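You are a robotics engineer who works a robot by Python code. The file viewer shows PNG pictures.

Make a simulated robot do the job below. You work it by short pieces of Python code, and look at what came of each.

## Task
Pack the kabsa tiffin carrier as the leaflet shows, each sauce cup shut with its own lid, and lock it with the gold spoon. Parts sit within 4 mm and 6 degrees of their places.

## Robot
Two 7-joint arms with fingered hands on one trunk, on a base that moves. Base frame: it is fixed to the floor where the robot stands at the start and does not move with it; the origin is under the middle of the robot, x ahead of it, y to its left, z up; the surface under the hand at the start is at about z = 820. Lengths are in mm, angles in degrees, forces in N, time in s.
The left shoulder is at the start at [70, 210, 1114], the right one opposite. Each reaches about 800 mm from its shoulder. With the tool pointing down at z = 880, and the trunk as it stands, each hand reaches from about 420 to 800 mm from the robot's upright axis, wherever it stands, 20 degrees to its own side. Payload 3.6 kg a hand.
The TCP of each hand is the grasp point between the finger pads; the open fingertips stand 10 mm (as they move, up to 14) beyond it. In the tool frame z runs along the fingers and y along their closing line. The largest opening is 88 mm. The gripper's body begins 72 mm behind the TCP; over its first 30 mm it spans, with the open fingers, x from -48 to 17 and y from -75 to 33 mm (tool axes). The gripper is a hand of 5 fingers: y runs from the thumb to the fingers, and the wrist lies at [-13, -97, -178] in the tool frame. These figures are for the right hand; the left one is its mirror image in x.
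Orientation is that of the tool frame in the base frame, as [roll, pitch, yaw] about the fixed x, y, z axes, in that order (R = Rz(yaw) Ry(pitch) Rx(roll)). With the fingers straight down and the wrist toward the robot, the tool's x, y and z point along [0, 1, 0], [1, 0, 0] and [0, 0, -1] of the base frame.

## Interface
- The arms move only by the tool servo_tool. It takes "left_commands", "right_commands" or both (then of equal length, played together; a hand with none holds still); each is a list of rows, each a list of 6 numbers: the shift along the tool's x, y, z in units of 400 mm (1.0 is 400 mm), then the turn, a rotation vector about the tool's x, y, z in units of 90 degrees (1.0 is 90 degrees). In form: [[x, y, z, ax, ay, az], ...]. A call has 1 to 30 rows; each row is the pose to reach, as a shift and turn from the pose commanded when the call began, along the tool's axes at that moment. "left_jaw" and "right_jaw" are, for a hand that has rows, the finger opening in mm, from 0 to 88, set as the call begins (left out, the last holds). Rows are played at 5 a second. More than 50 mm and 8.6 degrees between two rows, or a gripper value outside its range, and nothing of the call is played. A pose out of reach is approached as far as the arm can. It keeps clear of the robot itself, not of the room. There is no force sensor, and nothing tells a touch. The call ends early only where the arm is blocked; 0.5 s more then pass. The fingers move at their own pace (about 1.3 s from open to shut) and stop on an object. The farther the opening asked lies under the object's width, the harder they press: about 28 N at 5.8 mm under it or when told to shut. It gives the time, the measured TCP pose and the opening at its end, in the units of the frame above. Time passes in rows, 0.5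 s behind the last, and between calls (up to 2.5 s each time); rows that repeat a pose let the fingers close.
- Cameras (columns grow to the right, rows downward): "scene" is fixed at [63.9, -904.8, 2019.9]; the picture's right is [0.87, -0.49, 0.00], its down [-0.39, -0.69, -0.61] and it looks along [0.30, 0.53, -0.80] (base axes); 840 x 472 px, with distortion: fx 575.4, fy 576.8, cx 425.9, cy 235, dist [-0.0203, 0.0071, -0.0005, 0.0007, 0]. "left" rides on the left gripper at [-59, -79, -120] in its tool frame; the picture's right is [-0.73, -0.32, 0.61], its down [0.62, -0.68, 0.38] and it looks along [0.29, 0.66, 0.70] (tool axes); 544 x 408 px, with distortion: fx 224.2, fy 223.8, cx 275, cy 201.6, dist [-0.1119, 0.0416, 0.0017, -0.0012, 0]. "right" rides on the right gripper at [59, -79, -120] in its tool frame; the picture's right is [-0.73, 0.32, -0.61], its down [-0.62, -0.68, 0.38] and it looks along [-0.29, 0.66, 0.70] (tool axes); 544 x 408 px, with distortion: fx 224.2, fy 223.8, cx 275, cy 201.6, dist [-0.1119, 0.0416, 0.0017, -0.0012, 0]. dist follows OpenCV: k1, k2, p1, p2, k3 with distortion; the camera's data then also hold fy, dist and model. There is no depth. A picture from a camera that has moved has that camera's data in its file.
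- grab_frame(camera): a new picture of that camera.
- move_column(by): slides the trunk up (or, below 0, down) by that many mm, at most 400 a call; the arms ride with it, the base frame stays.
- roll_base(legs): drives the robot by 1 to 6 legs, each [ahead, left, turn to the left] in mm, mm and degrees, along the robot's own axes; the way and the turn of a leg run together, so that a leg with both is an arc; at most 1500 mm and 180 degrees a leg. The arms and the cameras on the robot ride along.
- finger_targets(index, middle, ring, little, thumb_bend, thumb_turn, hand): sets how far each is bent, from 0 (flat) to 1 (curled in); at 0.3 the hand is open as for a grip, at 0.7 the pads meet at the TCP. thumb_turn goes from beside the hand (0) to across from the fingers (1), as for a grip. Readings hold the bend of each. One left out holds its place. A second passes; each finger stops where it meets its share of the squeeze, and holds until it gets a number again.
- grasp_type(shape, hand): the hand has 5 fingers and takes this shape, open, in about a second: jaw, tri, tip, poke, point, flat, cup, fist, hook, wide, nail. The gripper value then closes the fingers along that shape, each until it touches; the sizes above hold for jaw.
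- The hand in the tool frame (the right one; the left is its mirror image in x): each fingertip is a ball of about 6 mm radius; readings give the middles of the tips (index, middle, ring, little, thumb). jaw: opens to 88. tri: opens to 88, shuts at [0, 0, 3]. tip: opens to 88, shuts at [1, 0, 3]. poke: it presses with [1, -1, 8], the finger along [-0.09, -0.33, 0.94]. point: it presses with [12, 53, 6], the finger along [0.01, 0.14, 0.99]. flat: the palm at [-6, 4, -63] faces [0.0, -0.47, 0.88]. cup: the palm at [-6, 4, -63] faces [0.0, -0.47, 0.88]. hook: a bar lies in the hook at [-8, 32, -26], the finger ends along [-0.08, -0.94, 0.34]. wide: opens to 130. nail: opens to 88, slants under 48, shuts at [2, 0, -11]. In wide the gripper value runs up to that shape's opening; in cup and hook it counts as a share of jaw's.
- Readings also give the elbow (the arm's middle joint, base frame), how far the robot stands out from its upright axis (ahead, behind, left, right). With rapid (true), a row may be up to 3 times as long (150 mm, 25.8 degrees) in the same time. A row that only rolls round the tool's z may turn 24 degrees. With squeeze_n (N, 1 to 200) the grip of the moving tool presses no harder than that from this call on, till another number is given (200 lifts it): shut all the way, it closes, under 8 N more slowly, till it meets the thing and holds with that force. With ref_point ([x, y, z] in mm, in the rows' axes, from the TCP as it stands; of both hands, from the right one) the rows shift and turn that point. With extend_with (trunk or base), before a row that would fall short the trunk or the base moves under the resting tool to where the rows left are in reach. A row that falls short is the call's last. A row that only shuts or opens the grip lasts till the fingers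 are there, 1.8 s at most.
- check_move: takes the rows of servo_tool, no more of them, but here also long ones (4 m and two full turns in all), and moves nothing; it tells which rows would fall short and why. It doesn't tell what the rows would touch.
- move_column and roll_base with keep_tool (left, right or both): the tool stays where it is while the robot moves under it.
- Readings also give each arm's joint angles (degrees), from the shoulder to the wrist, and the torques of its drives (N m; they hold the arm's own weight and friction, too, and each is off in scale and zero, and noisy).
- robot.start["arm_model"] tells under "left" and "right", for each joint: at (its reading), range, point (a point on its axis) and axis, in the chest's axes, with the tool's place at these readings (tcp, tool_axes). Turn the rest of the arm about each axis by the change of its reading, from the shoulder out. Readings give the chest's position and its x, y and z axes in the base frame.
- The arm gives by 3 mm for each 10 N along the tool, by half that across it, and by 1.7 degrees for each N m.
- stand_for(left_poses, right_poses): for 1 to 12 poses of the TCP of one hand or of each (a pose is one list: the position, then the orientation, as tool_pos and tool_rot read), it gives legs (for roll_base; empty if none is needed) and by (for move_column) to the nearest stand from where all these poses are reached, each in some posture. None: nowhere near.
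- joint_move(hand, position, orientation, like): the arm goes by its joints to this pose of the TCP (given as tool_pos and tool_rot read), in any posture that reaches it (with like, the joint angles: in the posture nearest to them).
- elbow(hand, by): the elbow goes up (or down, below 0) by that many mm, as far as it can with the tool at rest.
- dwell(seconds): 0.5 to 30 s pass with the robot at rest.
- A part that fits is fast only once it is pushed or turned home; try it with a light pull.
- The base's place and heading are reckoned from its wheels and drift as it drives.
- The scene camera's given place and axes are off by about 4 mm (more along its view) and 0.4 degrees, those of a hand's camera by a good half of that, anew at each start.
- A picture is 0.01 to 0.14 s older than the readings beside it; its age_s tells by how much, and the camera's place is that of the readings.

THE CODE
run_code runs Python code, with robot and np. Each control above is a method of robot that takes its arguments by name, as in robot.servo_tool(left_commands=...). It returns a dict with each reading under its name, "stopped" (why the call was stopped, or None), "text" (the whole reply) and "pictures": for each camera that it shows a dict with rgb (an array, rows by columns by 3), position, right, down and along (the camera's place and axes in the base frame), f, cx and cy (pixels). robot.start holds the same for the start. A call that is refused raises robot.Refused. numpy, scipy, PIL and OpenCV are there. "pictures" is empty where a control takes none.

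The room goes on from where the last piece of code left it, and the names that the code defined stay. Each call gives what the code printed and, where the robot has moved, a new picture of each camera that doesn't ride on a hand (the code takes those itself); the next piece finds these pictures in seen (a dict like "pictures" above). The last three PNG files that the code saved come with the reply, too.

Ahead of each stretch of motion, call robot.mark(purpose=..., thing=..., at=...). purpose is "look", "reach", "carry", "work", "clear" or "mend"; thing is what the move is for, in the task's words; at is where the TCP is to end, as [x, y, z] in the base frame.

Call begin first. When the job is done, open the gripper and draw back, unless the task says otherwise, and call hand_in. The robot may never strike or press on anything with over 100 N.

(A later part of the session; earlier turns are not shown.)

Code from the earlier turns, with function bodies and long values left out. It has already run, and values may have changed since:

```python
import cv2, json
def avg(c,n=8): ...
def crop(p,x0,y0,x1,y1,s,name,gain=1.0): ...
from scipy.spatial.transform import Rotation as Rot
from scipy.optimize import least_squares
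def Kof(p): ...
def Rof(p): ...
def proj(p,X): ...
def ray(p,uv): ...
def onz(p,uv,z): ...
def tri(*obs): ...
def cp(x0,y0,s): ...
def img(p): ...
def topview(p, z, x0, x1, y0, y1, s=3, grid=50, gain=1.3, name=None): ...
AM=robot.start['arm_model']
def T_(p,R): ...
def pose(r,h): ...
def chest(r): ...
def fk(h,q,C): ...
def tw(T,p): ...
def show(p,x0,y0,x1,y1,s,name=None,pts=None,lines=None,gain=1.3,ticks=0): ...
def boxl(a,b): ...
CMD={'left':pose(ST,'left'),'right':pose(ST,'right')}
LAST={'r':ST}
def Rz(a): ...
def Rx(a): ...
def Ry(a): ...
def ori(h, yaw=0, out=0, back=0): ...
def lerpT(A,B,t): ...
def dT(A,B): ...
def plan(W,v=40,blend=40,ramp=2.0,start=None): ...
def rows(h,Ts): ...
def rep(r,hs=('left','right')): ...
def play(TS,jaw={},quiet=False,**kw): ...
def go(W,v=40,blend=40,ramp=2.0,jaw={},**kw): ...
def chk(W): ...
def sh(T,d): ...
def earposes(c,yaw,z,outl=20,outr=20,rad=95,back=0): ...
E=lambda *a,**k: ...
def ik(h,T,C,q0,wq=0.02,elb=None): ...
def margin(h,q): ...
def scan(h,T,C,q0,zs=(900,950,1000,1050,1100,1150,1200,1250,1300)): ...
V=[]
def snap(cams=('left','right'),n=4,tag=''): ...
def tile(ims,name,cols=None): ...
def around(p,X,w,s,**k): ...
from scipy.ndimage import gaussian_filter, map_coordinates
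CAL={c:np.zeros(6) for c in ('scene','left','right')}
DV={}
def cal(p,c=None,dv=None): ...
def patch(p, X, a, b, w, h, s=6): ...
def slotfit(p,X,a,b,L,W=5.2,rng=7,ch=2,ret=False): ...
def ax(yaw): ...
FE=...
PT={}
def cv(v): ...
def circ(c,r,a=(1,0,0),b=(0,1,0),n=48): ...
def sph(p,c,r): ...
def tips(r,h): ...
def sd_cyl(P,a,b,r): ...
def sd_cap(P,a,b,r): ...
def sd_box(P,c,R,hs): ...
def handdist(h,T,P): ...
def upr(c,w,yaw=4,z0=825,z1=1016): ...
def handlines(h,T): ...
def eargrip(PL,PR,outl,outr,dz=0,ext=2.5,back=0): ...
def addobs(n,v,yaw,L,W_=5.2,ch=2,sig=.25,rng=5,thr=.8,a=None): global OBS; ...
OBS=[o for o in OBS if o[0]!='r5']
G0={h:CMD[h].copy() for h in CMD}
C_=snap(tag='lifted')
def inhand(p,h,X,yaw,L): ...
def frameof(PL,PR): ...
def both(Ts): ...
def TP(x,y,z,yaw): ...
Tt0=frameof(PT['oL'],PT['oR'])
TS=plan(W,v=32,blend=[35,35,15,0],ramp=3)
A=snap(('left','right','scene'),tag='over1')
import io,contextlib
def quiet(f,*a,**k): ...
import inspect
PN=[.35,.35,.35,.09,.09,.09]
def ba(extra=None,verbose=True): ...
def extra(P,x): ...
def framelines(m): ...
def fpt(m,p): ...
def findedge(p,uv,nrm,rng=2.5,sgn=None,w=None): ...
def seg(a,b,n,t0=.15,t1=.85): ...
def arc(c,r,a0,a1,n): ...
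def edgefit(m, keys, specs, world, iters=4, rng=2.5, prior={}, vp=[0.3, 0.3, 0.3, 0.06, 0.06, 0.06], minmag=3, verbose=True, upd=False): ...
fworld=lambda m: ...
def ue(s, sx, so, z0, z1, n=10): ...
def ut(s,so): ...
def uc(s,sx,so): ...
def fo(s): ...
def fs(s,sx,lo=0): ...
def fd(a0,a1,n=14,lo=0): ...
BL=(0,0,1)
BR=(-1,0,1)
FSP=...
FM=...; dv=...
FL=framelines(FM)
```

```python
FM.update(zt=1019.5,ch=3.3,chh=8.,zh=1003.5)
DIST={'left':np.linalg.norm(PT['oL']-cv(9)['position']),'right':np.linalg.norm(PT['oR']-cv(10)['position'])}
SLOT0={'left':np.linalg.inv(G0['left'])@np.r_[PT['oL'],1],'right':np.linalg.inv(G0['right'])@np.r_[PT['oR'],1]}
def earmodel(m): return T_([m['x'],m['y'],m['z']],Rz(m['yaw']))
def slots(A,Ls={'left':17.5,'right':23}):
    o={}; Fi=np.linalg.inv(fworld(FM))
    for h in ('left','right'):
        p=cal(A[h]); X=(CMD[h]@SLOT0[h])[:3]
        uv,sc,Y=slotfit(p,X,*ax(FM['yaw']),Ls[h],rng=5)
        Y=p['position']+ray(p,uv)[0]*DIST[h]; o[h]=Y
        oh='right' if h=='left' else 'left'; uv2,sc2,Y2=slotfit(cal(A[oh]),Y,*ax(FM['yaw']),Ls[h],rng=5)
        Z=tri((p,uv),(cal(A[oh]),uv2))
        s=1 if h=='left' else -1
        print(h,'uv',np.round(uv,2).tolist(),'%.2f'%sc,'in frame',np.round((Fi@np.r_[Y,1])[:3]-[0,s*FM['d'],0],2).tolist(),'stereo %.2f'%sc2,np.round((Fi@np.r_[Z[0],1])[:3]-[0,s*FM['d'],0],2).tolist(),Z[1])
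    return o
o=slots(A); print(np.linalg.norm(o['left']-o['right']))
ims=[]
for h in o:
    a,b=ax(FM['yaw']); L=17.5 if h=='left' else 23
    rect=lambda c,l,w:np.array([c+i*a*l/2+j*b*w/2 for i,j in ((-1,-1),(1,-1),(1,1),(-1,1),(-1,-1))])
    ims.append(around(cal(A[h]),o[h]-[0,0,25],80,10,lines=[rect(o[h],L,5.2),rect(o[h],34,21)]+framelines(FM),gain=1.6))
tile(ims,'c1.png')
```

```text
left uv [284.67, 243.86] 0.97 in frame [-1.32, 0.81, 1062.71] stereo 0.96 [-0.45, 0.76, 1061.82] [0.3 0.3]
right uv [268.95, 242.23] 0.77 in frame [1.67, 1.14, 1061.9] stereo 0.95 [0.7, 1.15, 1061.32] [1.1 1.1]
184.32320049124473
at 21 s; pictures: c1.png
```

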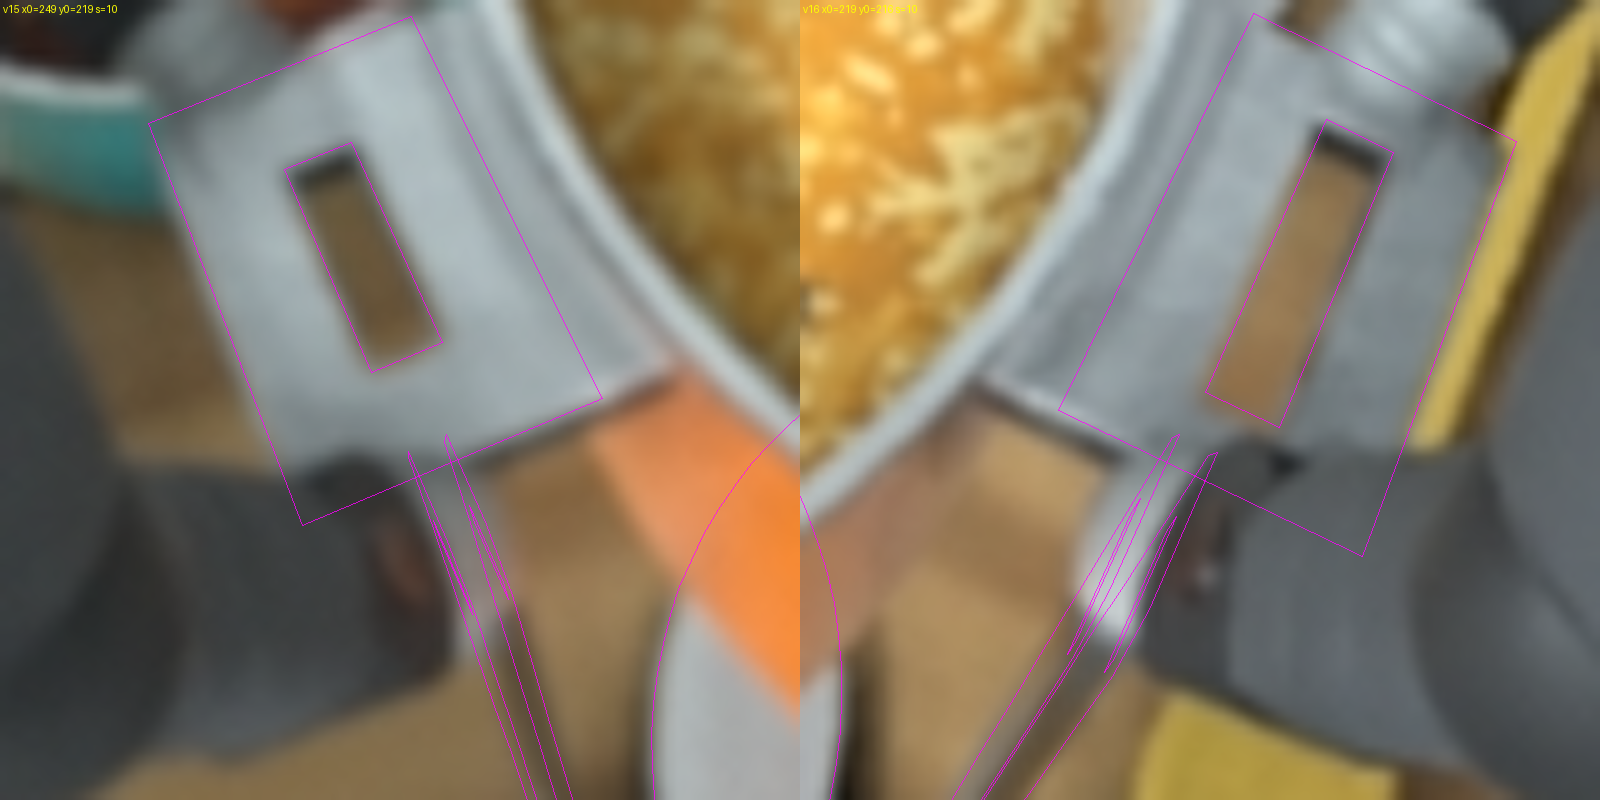

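```python
def corr(dl,dr,z=None,dz=0):
    Rf=Rz(FM['yaw']); dl=np.array([*dl,0.]); dr=np.array([*dr,0.])
    c=(CMD['left'][:3,3]+CMD['right'][:3,3])/2
    dyaw=np.degrees((dr[0]-dl[0])/184.3); d=Rf@((dl+dr)/2); d[2]=dz if z is None else z-c[2]
    M=T_(c+d,Rz(dyaw))@T_(-c,np.eye(3))
    return {h:[M@CMD[h]] for h in ('left','right')}
r=go(corr([.9,-1.05],[-1.1,-1.05],z=1026),v=14)
A=snap(tag='over2')
def refit(A,verbose=True):
    a,b=A['left']['id'],A['right']['id']
    sp=[(a,)+s[1:] for s in FSP if s[0]==15]+[(b,)+s[1:] for s in FSP if s[0]==16]
    return edgefit(FM,[],sp,fworld,vp=PN,upd=True,verbose=2 if verbose else 0)[1]
print({v:np.round(d,2).tolist() for v,d in refit(A).items()})
o=slots(A)
def slotview(A,o,name='c1.png',model=True):
    ims=[]
    for k in (1,0):
      for h in o:
        a,b=ax(FM['yaw']); L=17.5 if h=='left' else 23
        rect=lambda c,l,w:np.array([c+i*a*l/2+j*b*w/2 for i,j in ((-1,-1),(1,-1),(1,1),(-1,1),(-1,-1))])
        ims.append(around(cal(A[h]),o[h]-[0,0,15],70,10,lines=([rect(o[h],L,5.2)]+framelines(FM)) if k else None,gain=1.6))
    tile(ims,name,2)
slotview(A,o)
```

```text
t 22.2 stopped None chest [3.3, -0.6, 1112.3]
  left [ 460.    26.2 1027.8] err [0.1 1.8 1.9] [0.1, 0.01, -0.18] gap 24.1 q [118.0, 43.0, -106.0, 130.0, 65.0, -58.0, 112.0]
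  right [ 473.  -164.1 1027.4] err [1.6 0.3 1.3] [-0.01, 0.19, 0.1] gap 24.9 q [117.0, 67.0, -104.0, 127.0, 81.0, -56.0, 70.0]
{}
['0:v18:8:-0.12', '1:v18:6:-0.09', '2:v18:6:-0.03', '3:v18:11:-0.14', '4:v19:8:-0.02', '5:v19:4:-0.05', '6:v19:3:0.04', '7:v19:12:0.18']
{18: [-0.05, 0.16, -0.03, -0.13, -0.03, 0.01], 19: [-0.07, 0.07, -0.21, -0.05, -0.15, -0.02]}
left uv [284.39, 244.09] 0.96 in frame [1.61, 0.06, 1026.27] stereo 0.97 [1.95, 0.04, 1026.02] [0.2 0.2]
right uv [269.36, 242.73] 0.81 in frame [1.13, 0.06, 1026.77] stereo 0.96 [1.29, -0.04, 1025.14] [0.7 0.7]
at 22 s; pictures: scene, c1.png
```

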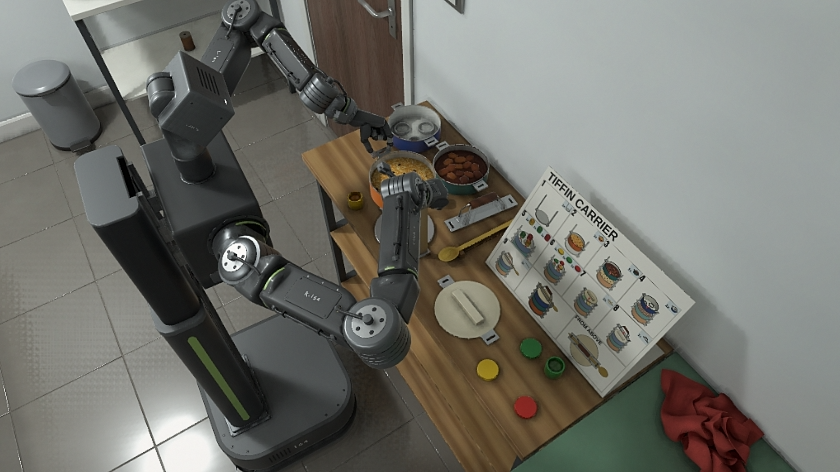

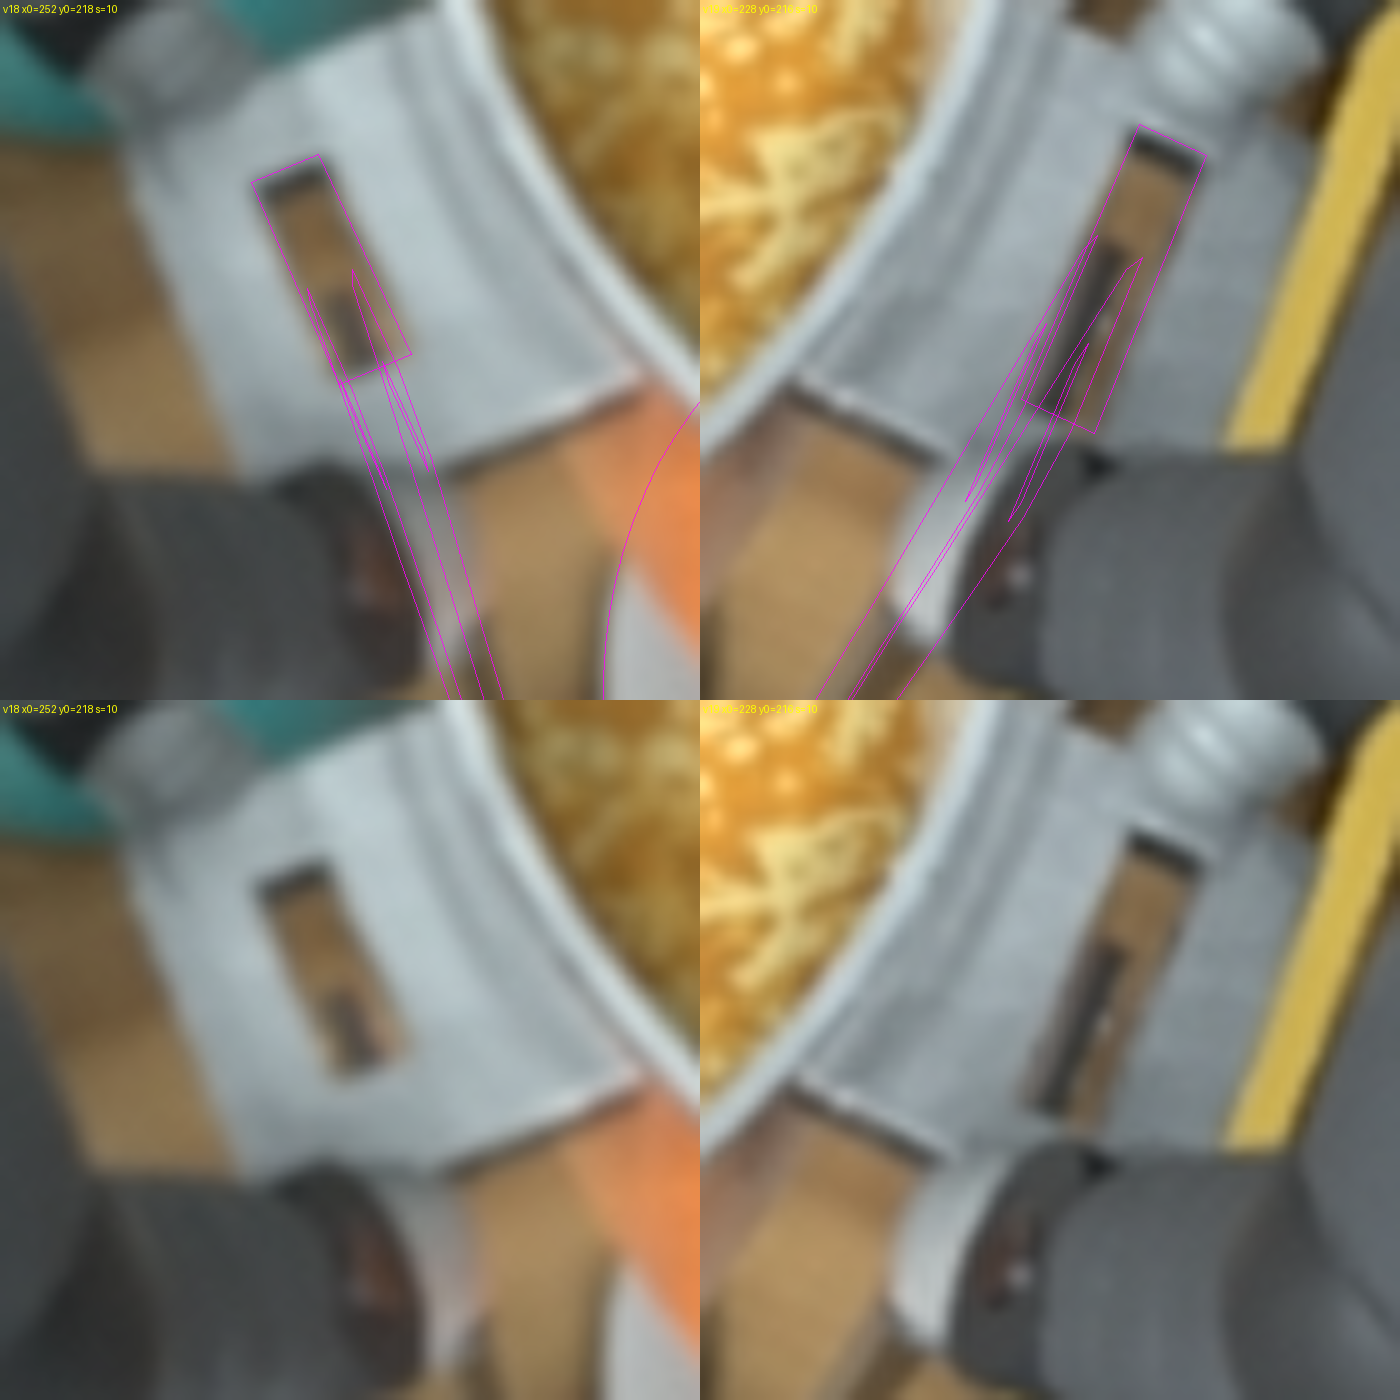

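```python
a=corr([-1.2,0],[-.9,0],z=1021); b={h:sh(a[h][0],[0,0,-26]) for h in a}
r=go({h:[a[h][0],b[h]] for h in a},v=6,blend=2,ramp=1.5)
A=snap(tag='thread'); refit(A,False); o=slots(A); slotview(A,o)
```

```text
t 23.9 stopped None chest [4.1, -0.2, 1112.3]
  left [459.1  25.  995.1] err [0.4 0.7 0.2] [0.1, 0.01, -0.27] gap 24.1 q [113.0, 43.0, -108.0, 131.0, 58.0, -58.0, 115.0]
  right [ 470.6 -163.3  994.7] err [ 0.1  1.2 -0.4] [-0.01, 0.19, 0.0] gap 24.9 q [114.0, 68.0, -108.0, 129.0, 75.0, -53.0, 72.0]
left uv [285.29, 243.89] 0.77 in frame [0.32, -0.37, 994.11] stereo 0.55 [1.38, -0.45, 992.91] [0.3 0.3]
right uv [271.54, 252.08] 0.53 in frame [-4.85, -4.66, 992.43] stereo 0.75 [-0.4, -5.26, 987.95] [1.7 1.7]
at 24 s; pictures: scene, c1.png
```

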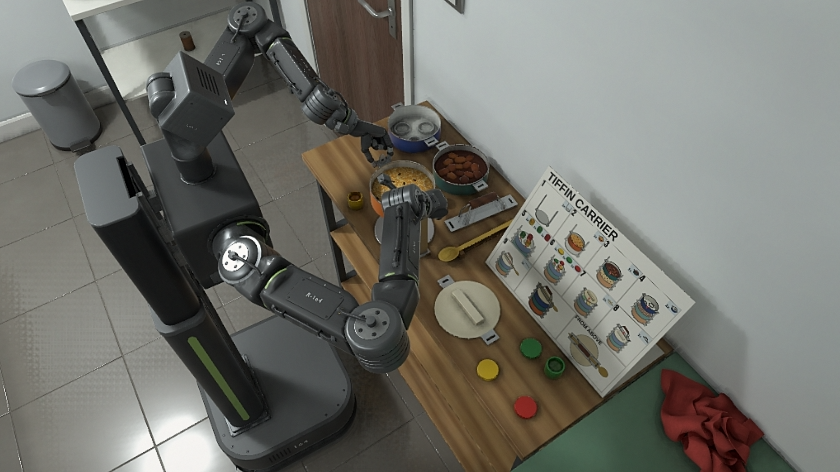

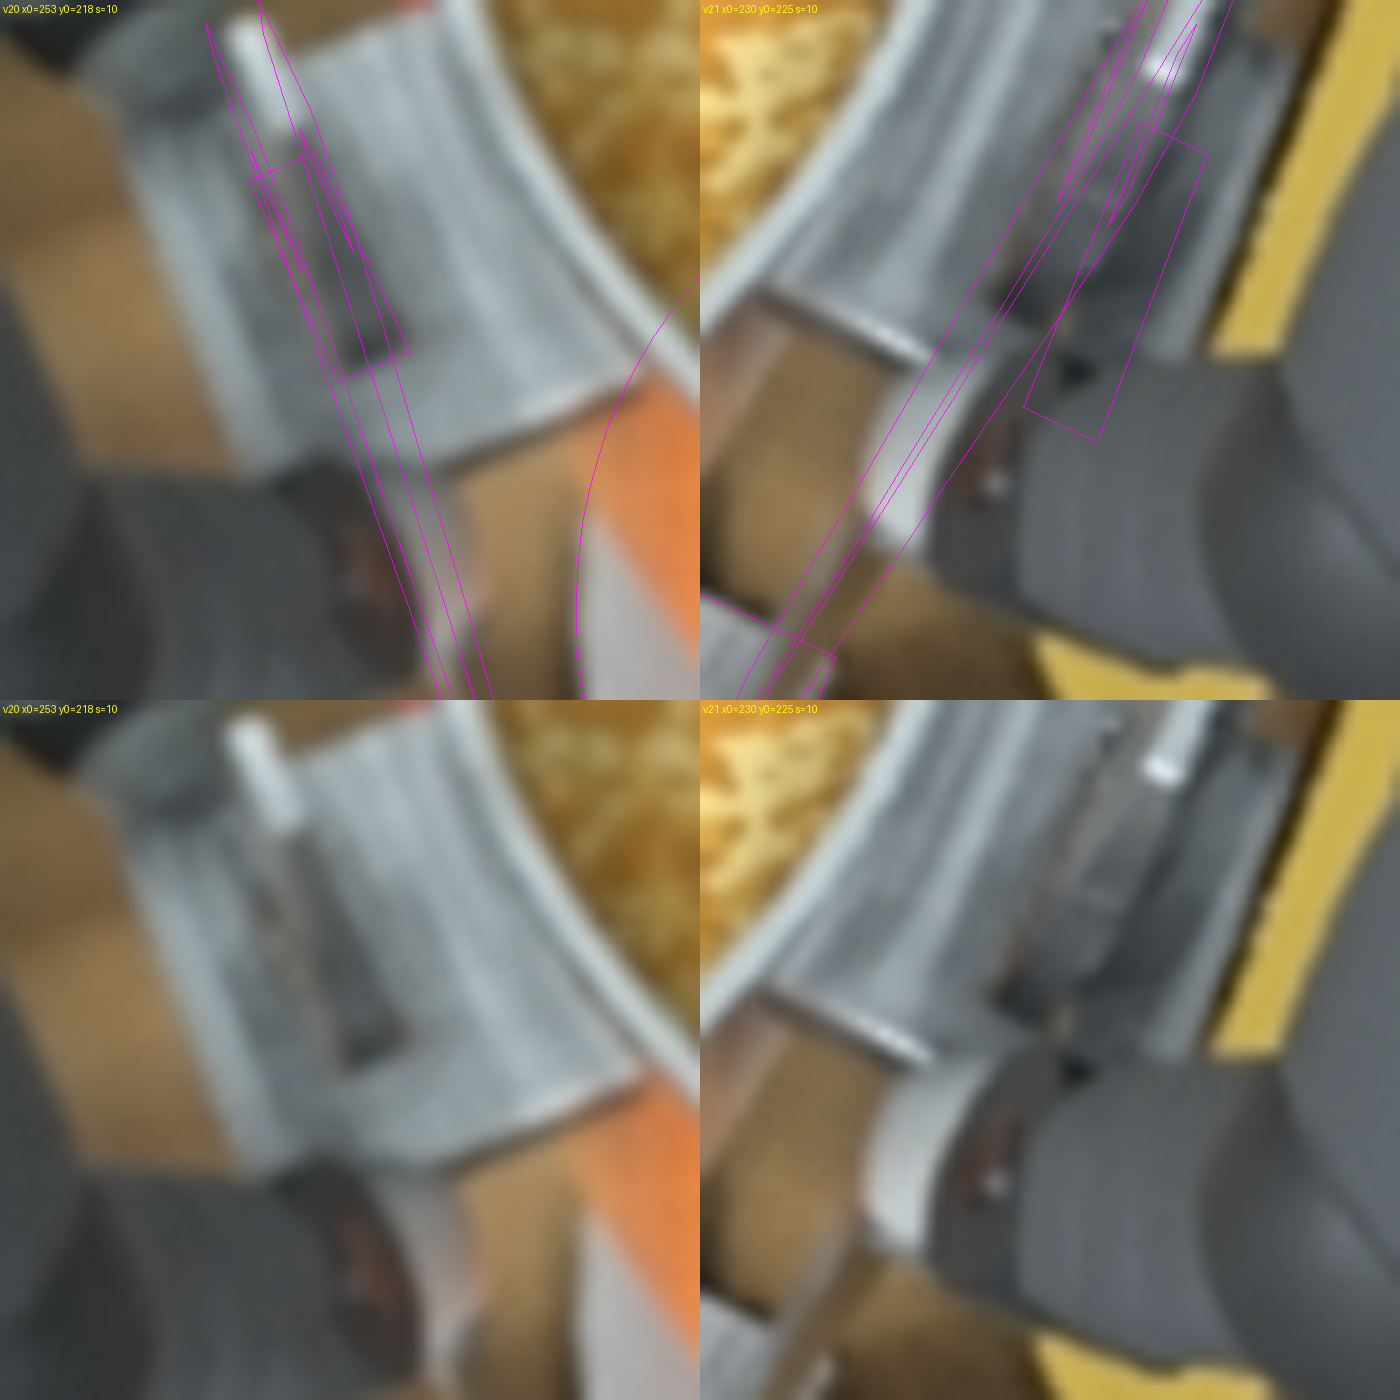

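```python
a=corr([0,0],[0,0],z=878); b=corr([0,0],[0,0],z=871.5)
TS=plan(a,v=16,ramp=2); TS={h:TS[h]+[lerpT(a[h][0],b[h][0],t) for t in (.5,1)] for h in TS}
r=play(TS); print(r['left_joint torques'],r['right_joint torques'])
A=snap(('left','right','scene'),tag='down1')
tile([show(cal(A[h]),0,60,544,408,1.7,lines=framelines(FM)[:1]) for h in ('left','right')]+[show(cal(C_[h]),0,60,544,408,1.7) for h in ('left','right')],'c1.png',2)
def ptfit(p,q,uv,w=14):
    # shift of the patch at uv from picture p to picture q
    u,v=map(int,uv); a=img(p)[v-w:v+w,u-w:u+w].mean(2); b=img(q)[v-w-6:v+w+6,u-w-6:u+w+6].mean(2)
    a=cv2.resize(a,None,fx=5,fy=5,interpolation=cv2.INTER_CUBIC); b=cv2.resize(b,None,fx=5,fy=5,interpolation=cv2.INTER_CUBIC)
    M=cv2.matchTemplate(b,a,cv2.TM_CCOEFF_NORMED); k=np.unravel_index(M.argmax(),M.shape); return np.array([k[1]/5-6,k[0]/5-6]),round(float(M.max()),2)
print([ptfit(V[20],A['left'],uv) for uv in ((335,215),(360,262),(405,205))],[ptfit(V[21],A['right'],uv) for uv in ((205,210),(165,205),(130,260))])
```

```text
t 26.9 stopped None chest [5.4, 0.3, 1117.7]
  left [460.5  28.3 870.3] err [ 1.8  4.  -1.1] [0.11, -0.08, 0.38] gap 20.3 q [95.0, 40.0, -116.0, 128.0, 30.0, -56.0, 126.0]
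  right [ 472.4 -163.7  873.4] err [1.9 0.8 1.8] [-0.11, 0.18, 0.0] gap 24.9 q [95.0, 66.0, -113.0, 127.0, 48.0, -42.0, 84.0]
[8.98, -2.02, 9.71, 3.79, -0.23, 1.0, 0.28] [6.59, -0.77, 4.02, 1.13, -0.19, 0.27, 0.03]
[(array([ 5.4, -6. ]), 0.88), (array([ 6., -6.]), 0.69), (array([ 6., -5.]), 0.73)] [(array([-0.4, -3.4]), 0.93), (array([-2. , -4.8]), 0.96), (array([-2.6, -1.8]), 0.89)]
at 27 s; pictures: scene, c1.png
```

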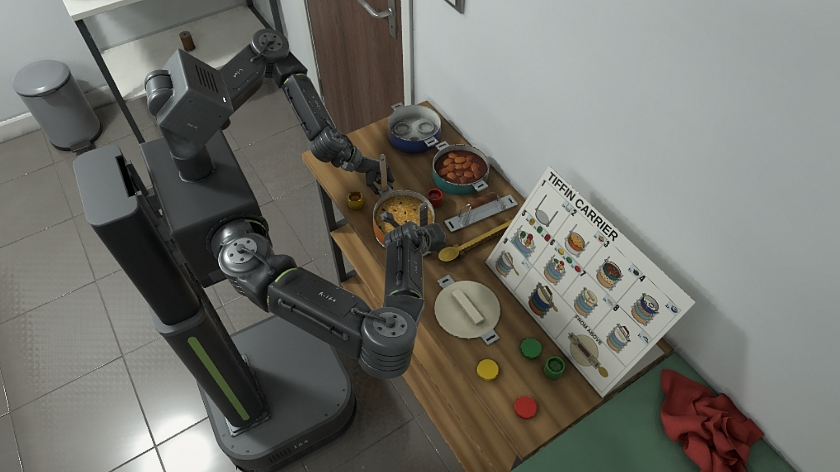

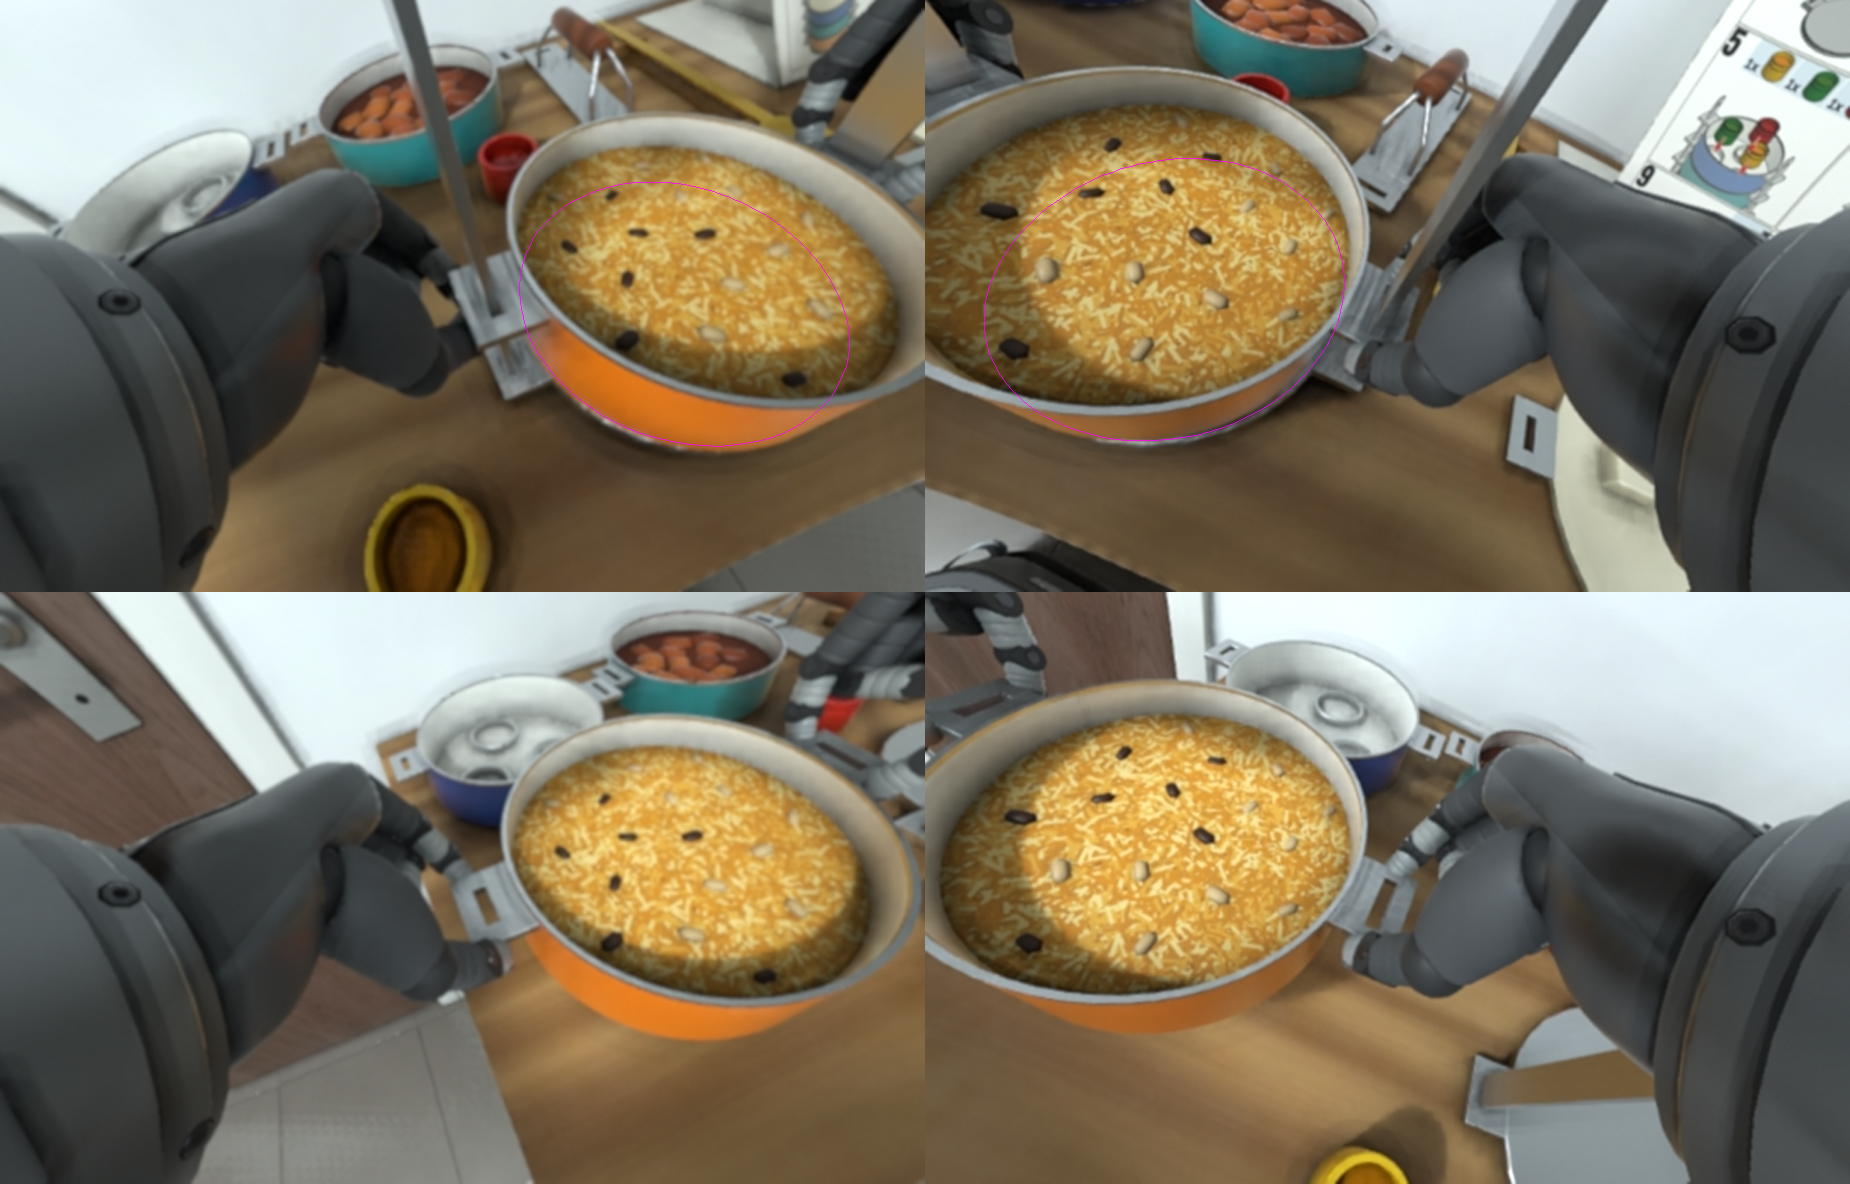

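```python
f17=cp(0,60,1.7)
RA={'r1':((610,195),(1212-925,157)),'r2':((638,232),(1166-925,187)),'r3':((705,234),(1200-925,236)),'r4':((569,247),(1113-925,144)),'r7':((627,279),(1091-925,193)),'r6':((793,379),(1014-925,349))}
Q=[];P0=[]
for n,(a,b) in RA.items():
    X=tri((cal(A['left']),f17(*a)),(cal(A['right']),f17(*b)))[0]
    ob=[(cal(A[h]),slotfit(cal(A[h]),X,*ax(0),4.5,4.5,rng=3,ch=0)[0]) for h in ('left','right')]
    X,e=tri(*ob); Q.append(X); P0.append(PT[n]); print(n,X,e,X-PT[n])
def rigid(P0,Q):
    P0=np.array(P0);Q=np.array(Q); R=Rot.align_vectors(Q-Q.mean(0),P0-P0.mean(0))[0].as_matrix(); return T_(Q.mean(0)-R@P0.mean(0),R)
M=rigid(P0,Q); print(np.round(Rot.from_matrix(M[:3,:3]).as_euler('xyz',degrees=True),2),tw(M,[PT['oL'],PT['oR']]))
pl,pr,ps=cal(A['left']),cal(A['right']),cal(A['scene'])
tile([around(pl,fpt(FM,[0,92,860]),110,7,gain=1.8,lines=framelines(FM)),around(pr,fpt(FM,[0,-92,860]),110,7,gain=1.8,lines=framelines(FM)),around(pl,fpt(FM,[-78,0,830]),154,5,gain=2),around(pr,fpt(FM,[-78,0,830]),154,5,gain=2)],'c1.png',2)
around(ps,[466,-68,900],130,8,name='c2.png',gain=1.6,lines=framelines(FM))
print(LAST['r']['left_fingertips'],LAST['r']['right_fingertips'])
```

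```text
r1 [505.2 -54.8 863.2] [0.4 0.4] [ -15.3 -281.2   12.6]
r2 [476.9 -53.4 864.1] [0.1 0.1] [ -15.7 -282.9   13.2]
r3 [466.2 -82.  860.9] [0.1 0.1] [ -14.3 -283.5   10.8]
r4 [481.3 -19.4 866.8] [0.2 0.2] [ -16.8 -282.    16. ]
r7 [456.3 -35.  865.7] [0.4 0.4] [ -16.5 -283.4   15.1]
r6 [398.8 -65.9 863.6] [0. 0.] [ -15.7 -286.1   13.3]
[5.  0.7 2.6] [[ 457.    21.4  886.4]
 [ 472.5 -161.5  870.3]]
[[-2.4, 4.0, -1.3], [6.4, -2.1, -49.8], [21.0, -3.3, -54.6], [31.3, -4.6, -59.6], [1.8, -2.0, -3.5]] [[0.4, 18.9, 3.7], [-7.6, -2.1, -48.8], [-21.3, -3.5, -55.0], [-30.8, -4.5, -60.1], [-1.4, -21.0, 1.2]]
at 27 s; pictures: c1.png, c2.png
```

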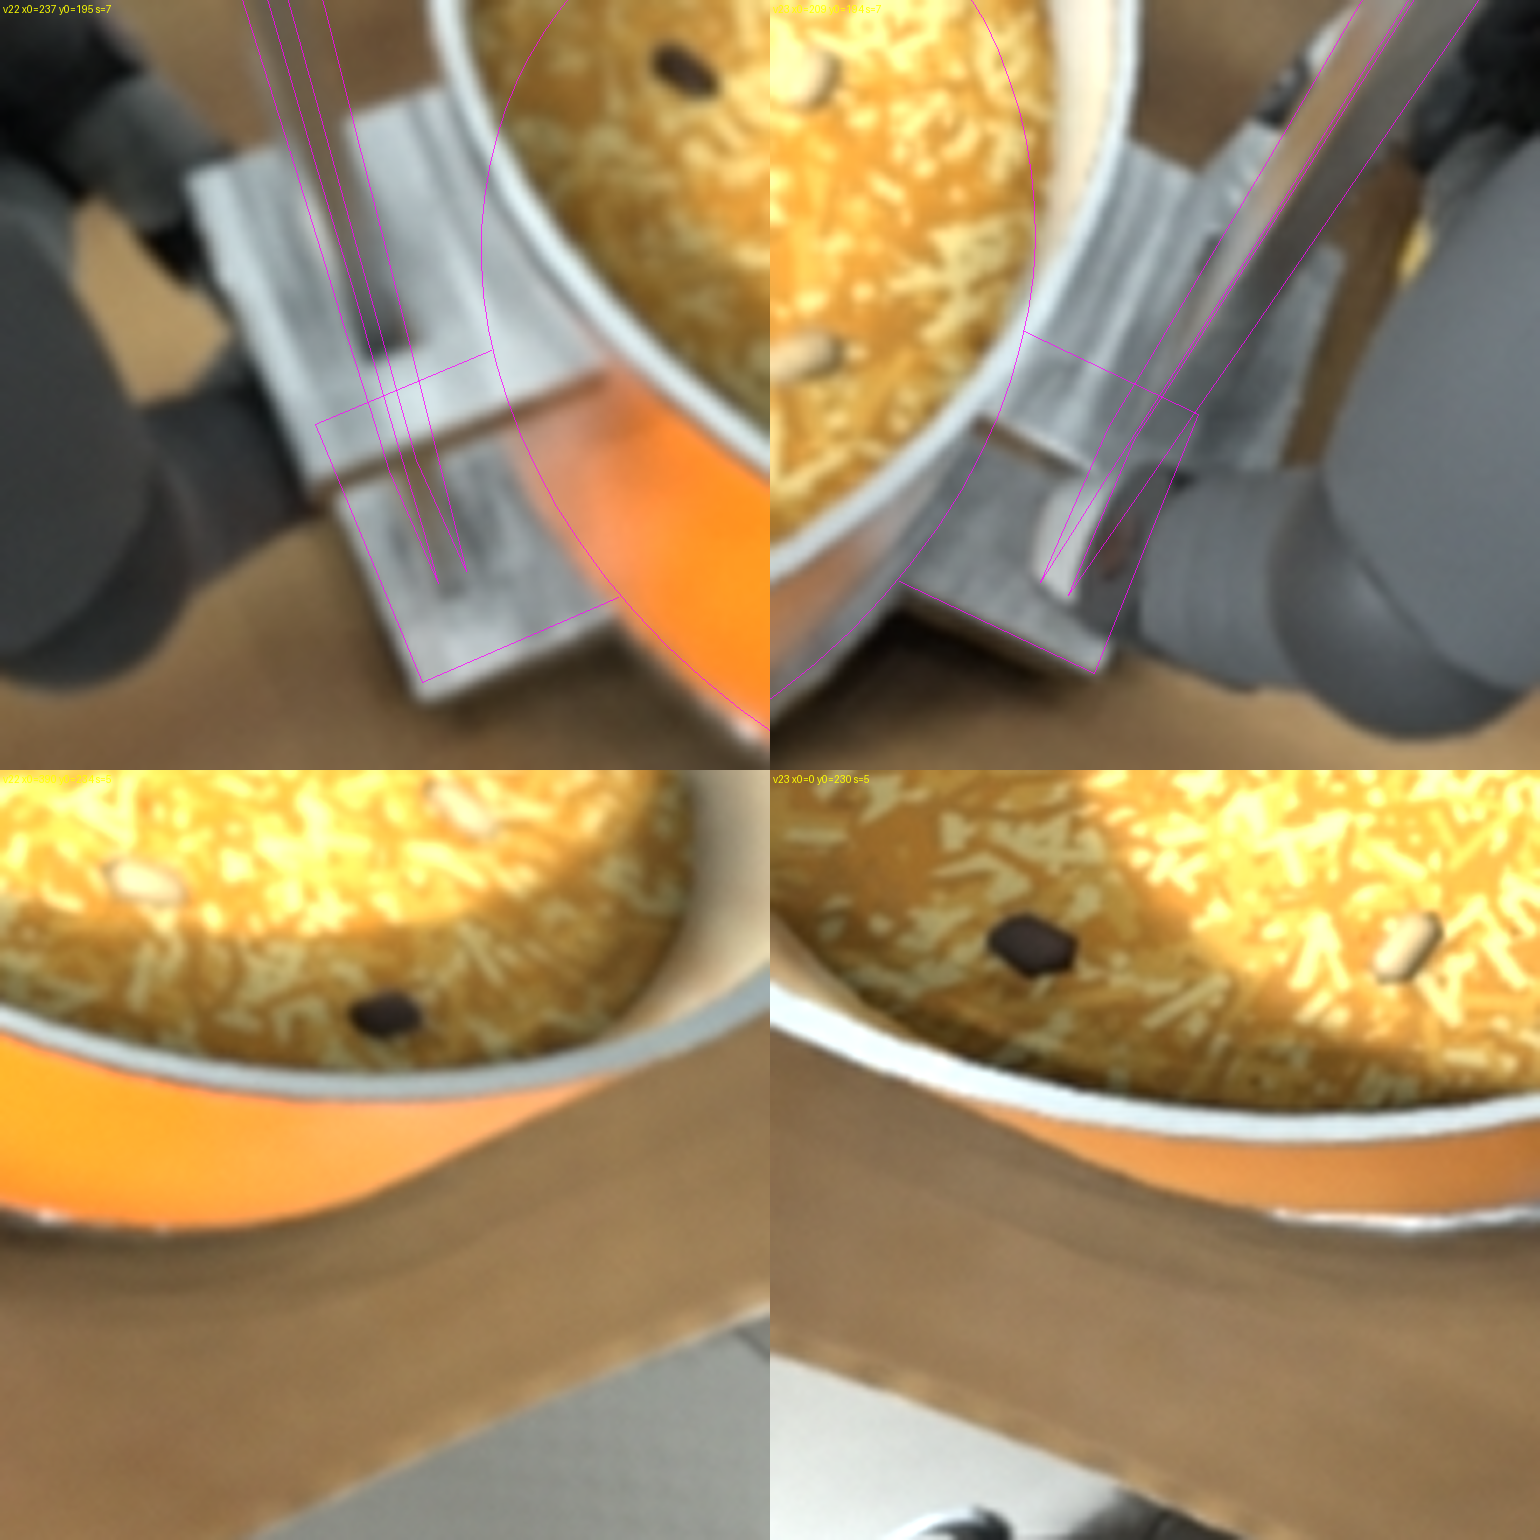

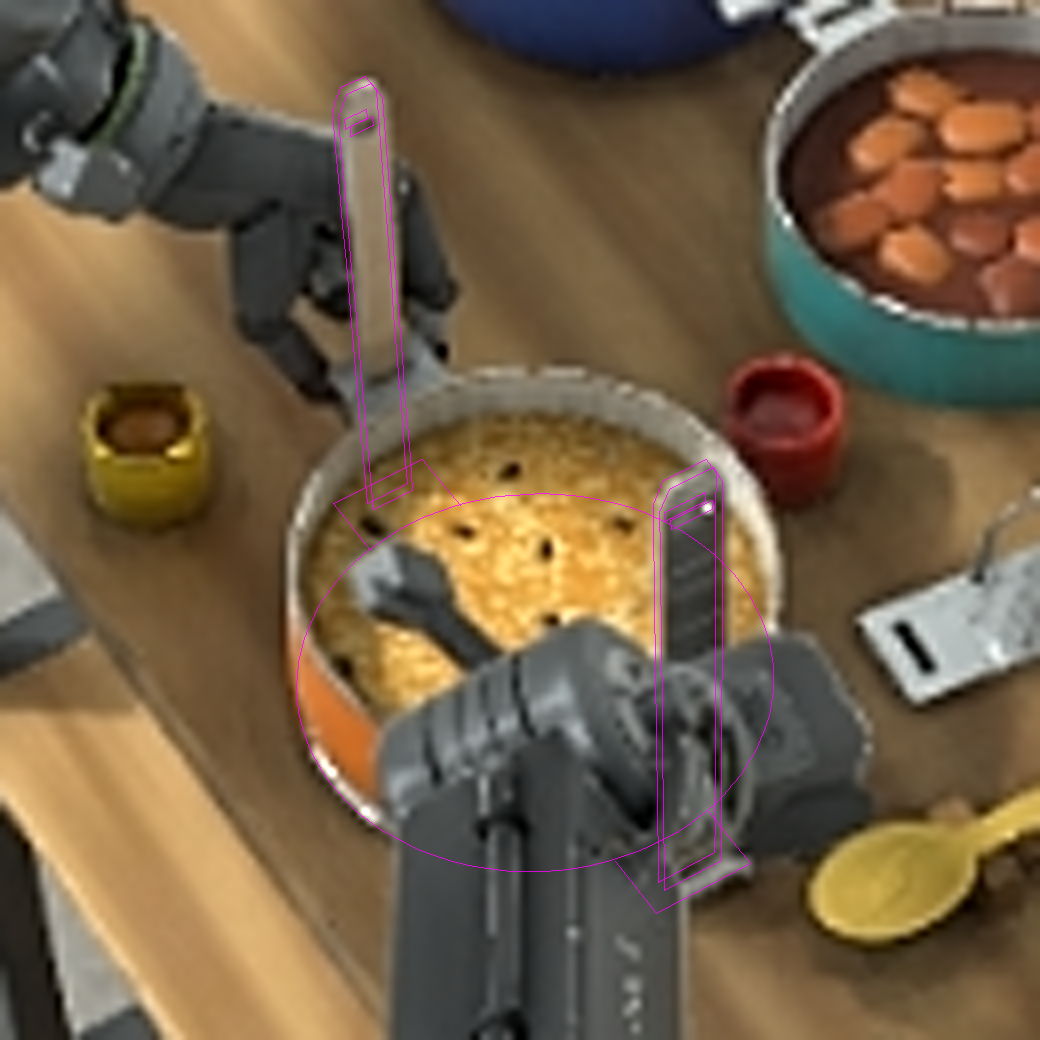

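```python
robot.mark(purpose='clear',thing='orange rice tin',at=CMD['left'][:3,3].tolist())
r=play({h:[CMD[h]] for h in CMD},jaw={'left':56,'right':56})
A=snap(('left','right','scene'),tag='released1')
def raisins(A,M):
    Q=[];P0=[]
    for n in RA:
        X=tw(M,PT[n])[0]
        ob=[(cal(A[h]),slotfit(cal(A[h]),X,*ax(0),4.5,4.5,rng=7,ch=0)[0]) for h in ('left','right')]
        X,e=tri(*ob); Q.append(X); P0.append(PT[n])
    M=rigid(P0,Q); print(np.round(Rot.from_matrix(M[:3,:3]).as_euler('xyz',degrees=True),2),tw(M,[PT['oL'],PT['oR']]),np.abs(tw(M,P0)-Q).max()); return M
M=raisins(A,TP(FM['x'],FM['y'],871.5,FM['yaw'])@np.linalg.inv(Tt0))
tile([show(cal(A[h]),0,60,544,408,1.7,lines=framelines(FM)[:2]) for h in ('left','right')],'c1.png',2)
print(r['left_fingertips'],r['right_fingertips'])
```

```text
t 28.6 stopped None chest [3.0, -0.6, 1118.3]
  left [459.2  24.6 871.4] err [0.5 0.3 0. ] [0.0, -0.0, 0.13] gap 57.3 q [95.0, 40.0, -115.0, 128.0, 30.0, -56.0, 126.0]
  right [ 470.3 -163.   871.5] err [-0.2  1.5 -0.1] [0.09, 0.19, 0.0] gap 58.1 q [95.0, 66.0, -113.0, 127.0, 47.0, -42.0, 85.0]
[ 0.4 -0.3  1.7] [[ 460.2   23.3  873.5]
 [ 473.  -160.5  872.3]] 0.4653498282719255
[[-0.3, 33.9, 4.2], [7.0, -2.6, -39.2], [20.9, -5.7, -45.8], [30.9, -7.2, -50.7], [-0.2, -34.7, 2.4]] [[0.8, 34.1, 4.4], [-6.4, -2.8, -40.5], [-20.8, -6.4, -46.7], [-31.2, -7.0, -51.8], [0.1, -35.2, 2.5]]
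at 29 s; pictures: scene, c1.png
```

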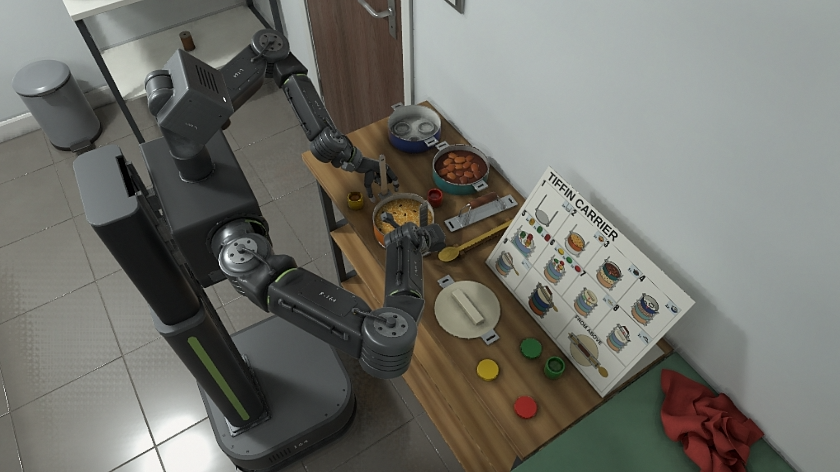

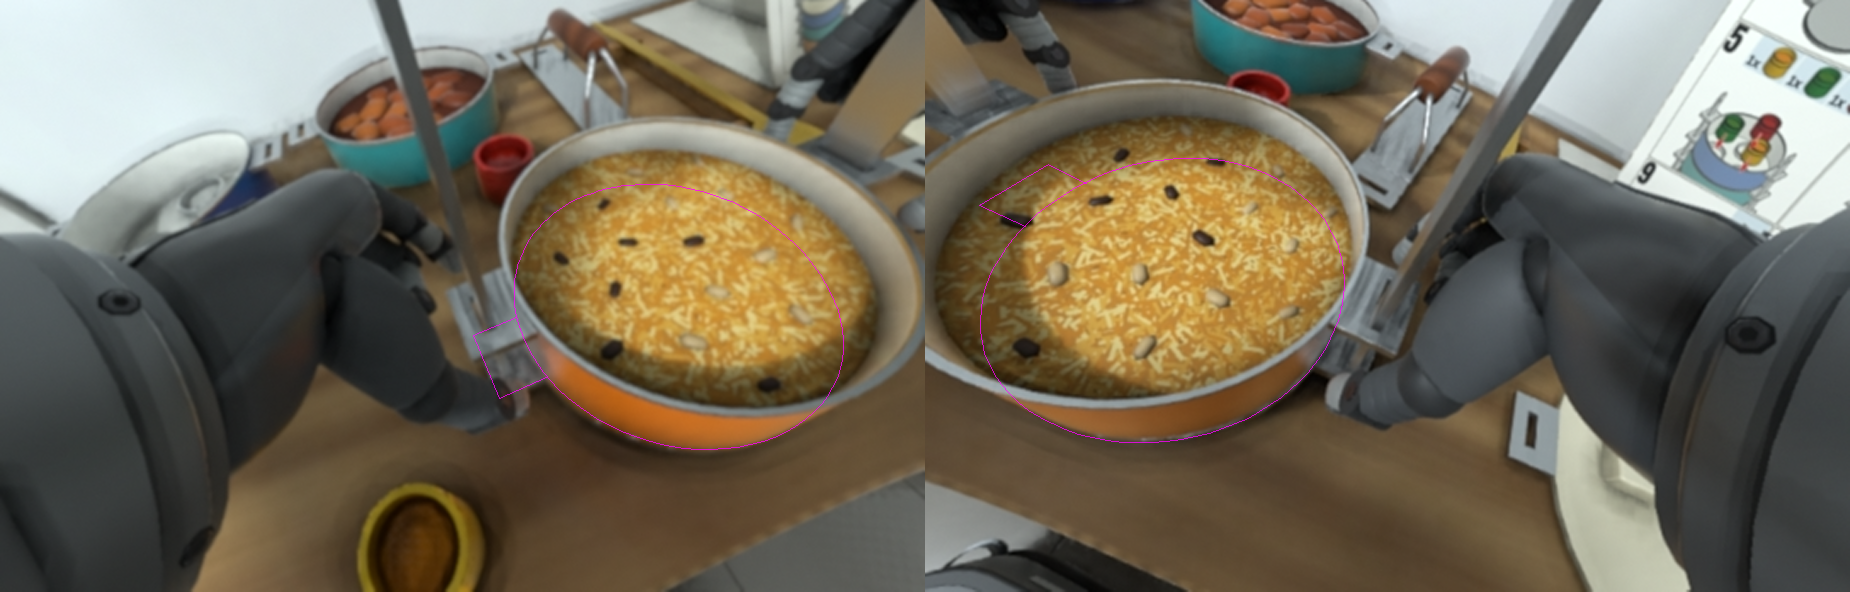

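```python
def best(h,T,C,q0):
    rg=np.array(AM[h]['range']); mid=rg.mean(1); hf=(rg[:,1]-rg[:,0])/2
    def f(q):
        F,pts=fk(h,q,C); m=np.minimum(q-rg[:,0],rg[:,1]-q)
        return np.r_[F[:3,3]-T[:3,3],300*Rot.from_matrix(F[:3,:3]@T[:3,:3].T).as_rotvec(),.5*np.exp(-m/12)]
    s=least_squares(f,np.clip(q0,rg[:,0]+.01,rg[:,1]-.01),bounds=(rg[:,0],rg[:,1]),xtol=1e-5,ftol=1e-5,max_nfev=60)
    return s.x,np.linalg.norm(s.fun[:6])
def Cz(dz): return T_([3,0,1114+dz],np.eye(3))
def feas(h,Ts,dz=0,q0=None,lab=None):
    q=np.array(q0 if q0 is not None else [110,35,-110,100,60,-50,80.]); o=[]
    for i,T in enumerate(Ts):
        q,e=best(h,T,Cz(dz),q); o.append(f"{lab[i] if lab else i}:{'X%.0f'%e if e>1 else 'm%.0f'%margin(h,q)}")
    return ' '.join(o)
def earT(h,c,yaw,z,out,side=None,rad=94,back=0):
    s=side or (1 if h=='left' else -1)
    return T_(np.r_[c,z]+s*rad*(Rz(yaw)@[0,1,0]),ori(h,yaw,out,back))
S=[462,198]
for dz in (0,100):
    print('dz',dz)
    ys=[0,30,45,60,75,90,105]
    for out in (-10,5): print(' right out',out,feas('right',[earT('right',S,y,861,out) for y in ys],dz,lab=ys))
    for out in (5,20): print(' left out',out,feas('left',[earT('left',S,y,861,out) for y in ys],dz,lab=ys))
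    ys=[0,-30,-60,-75,-90,-105,-120,-135]
    for out in (5,22): print(' left out',out,feas('left',[earT('left',S,y,861,out) for y in ys],dz,lab=ys))
    ys=[10,0,-15,-30,-45]
    print(' right out 22',feas('right',[earT('right',S,y,861,22) for y in ys],dz,lab=ys))
```

```text
dz 0
 right out -10 0:m9 30:m21 45:m24 60:m24 75:m21 90:m14 105:m0
 right out 5 0:m12 30:m30 45:m30 60:m26 75:m17 90:X5 105:X35
 left out 5 0:m18 30:m5 45:m0 60:X6 75:X16 90:X41 105:X55
 left out 20 0:m23 30:m3 45:X12 60:X25 75:X57 90:X99 105:X116
 left out 5 0:m18 -30:m37 -60:m32 -75:m25 -90:m17 -105:m9 -120:m3 -135:X1
 left out 22 0:m24 -30:m39 -60:m18 -75:m7 -90:X6 -105:X27 -120:X41 -135:X48
 right out 22 10:m29 0:m24 -15:m15 -30:m4 -45:X19
dz 100
 right out -10 0:m9 30:m20 45:m22 60:m22 75:m17 90:m8 105:X17
 right out 5 0:m14 30:m28 45:m27 60:m22 75:m11 90:X22 105:X51
 left out 5 0:m27 30:m10 45:m0 60:X6 75:X32 90:X62 105:X78
 left out 20 0:m32 30:m14 45:m6 60:X21 75:X67 90:X112 105:X141
 left out 5 0:m27 -30:m45 -60:m38 -75:m29 -90:m20 -105:m12 -120:m5 -135:m0
 left out 22 0:m33 -30:m34 -60:m20 -75:m8 -90:X9 -105:X26 -120:X36 -135:X41
 right out 22 10:m31 0:m22 -15:m11 -30:m2 -45:X27
at 29 s; pictures: none, as the robot has not moved
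```

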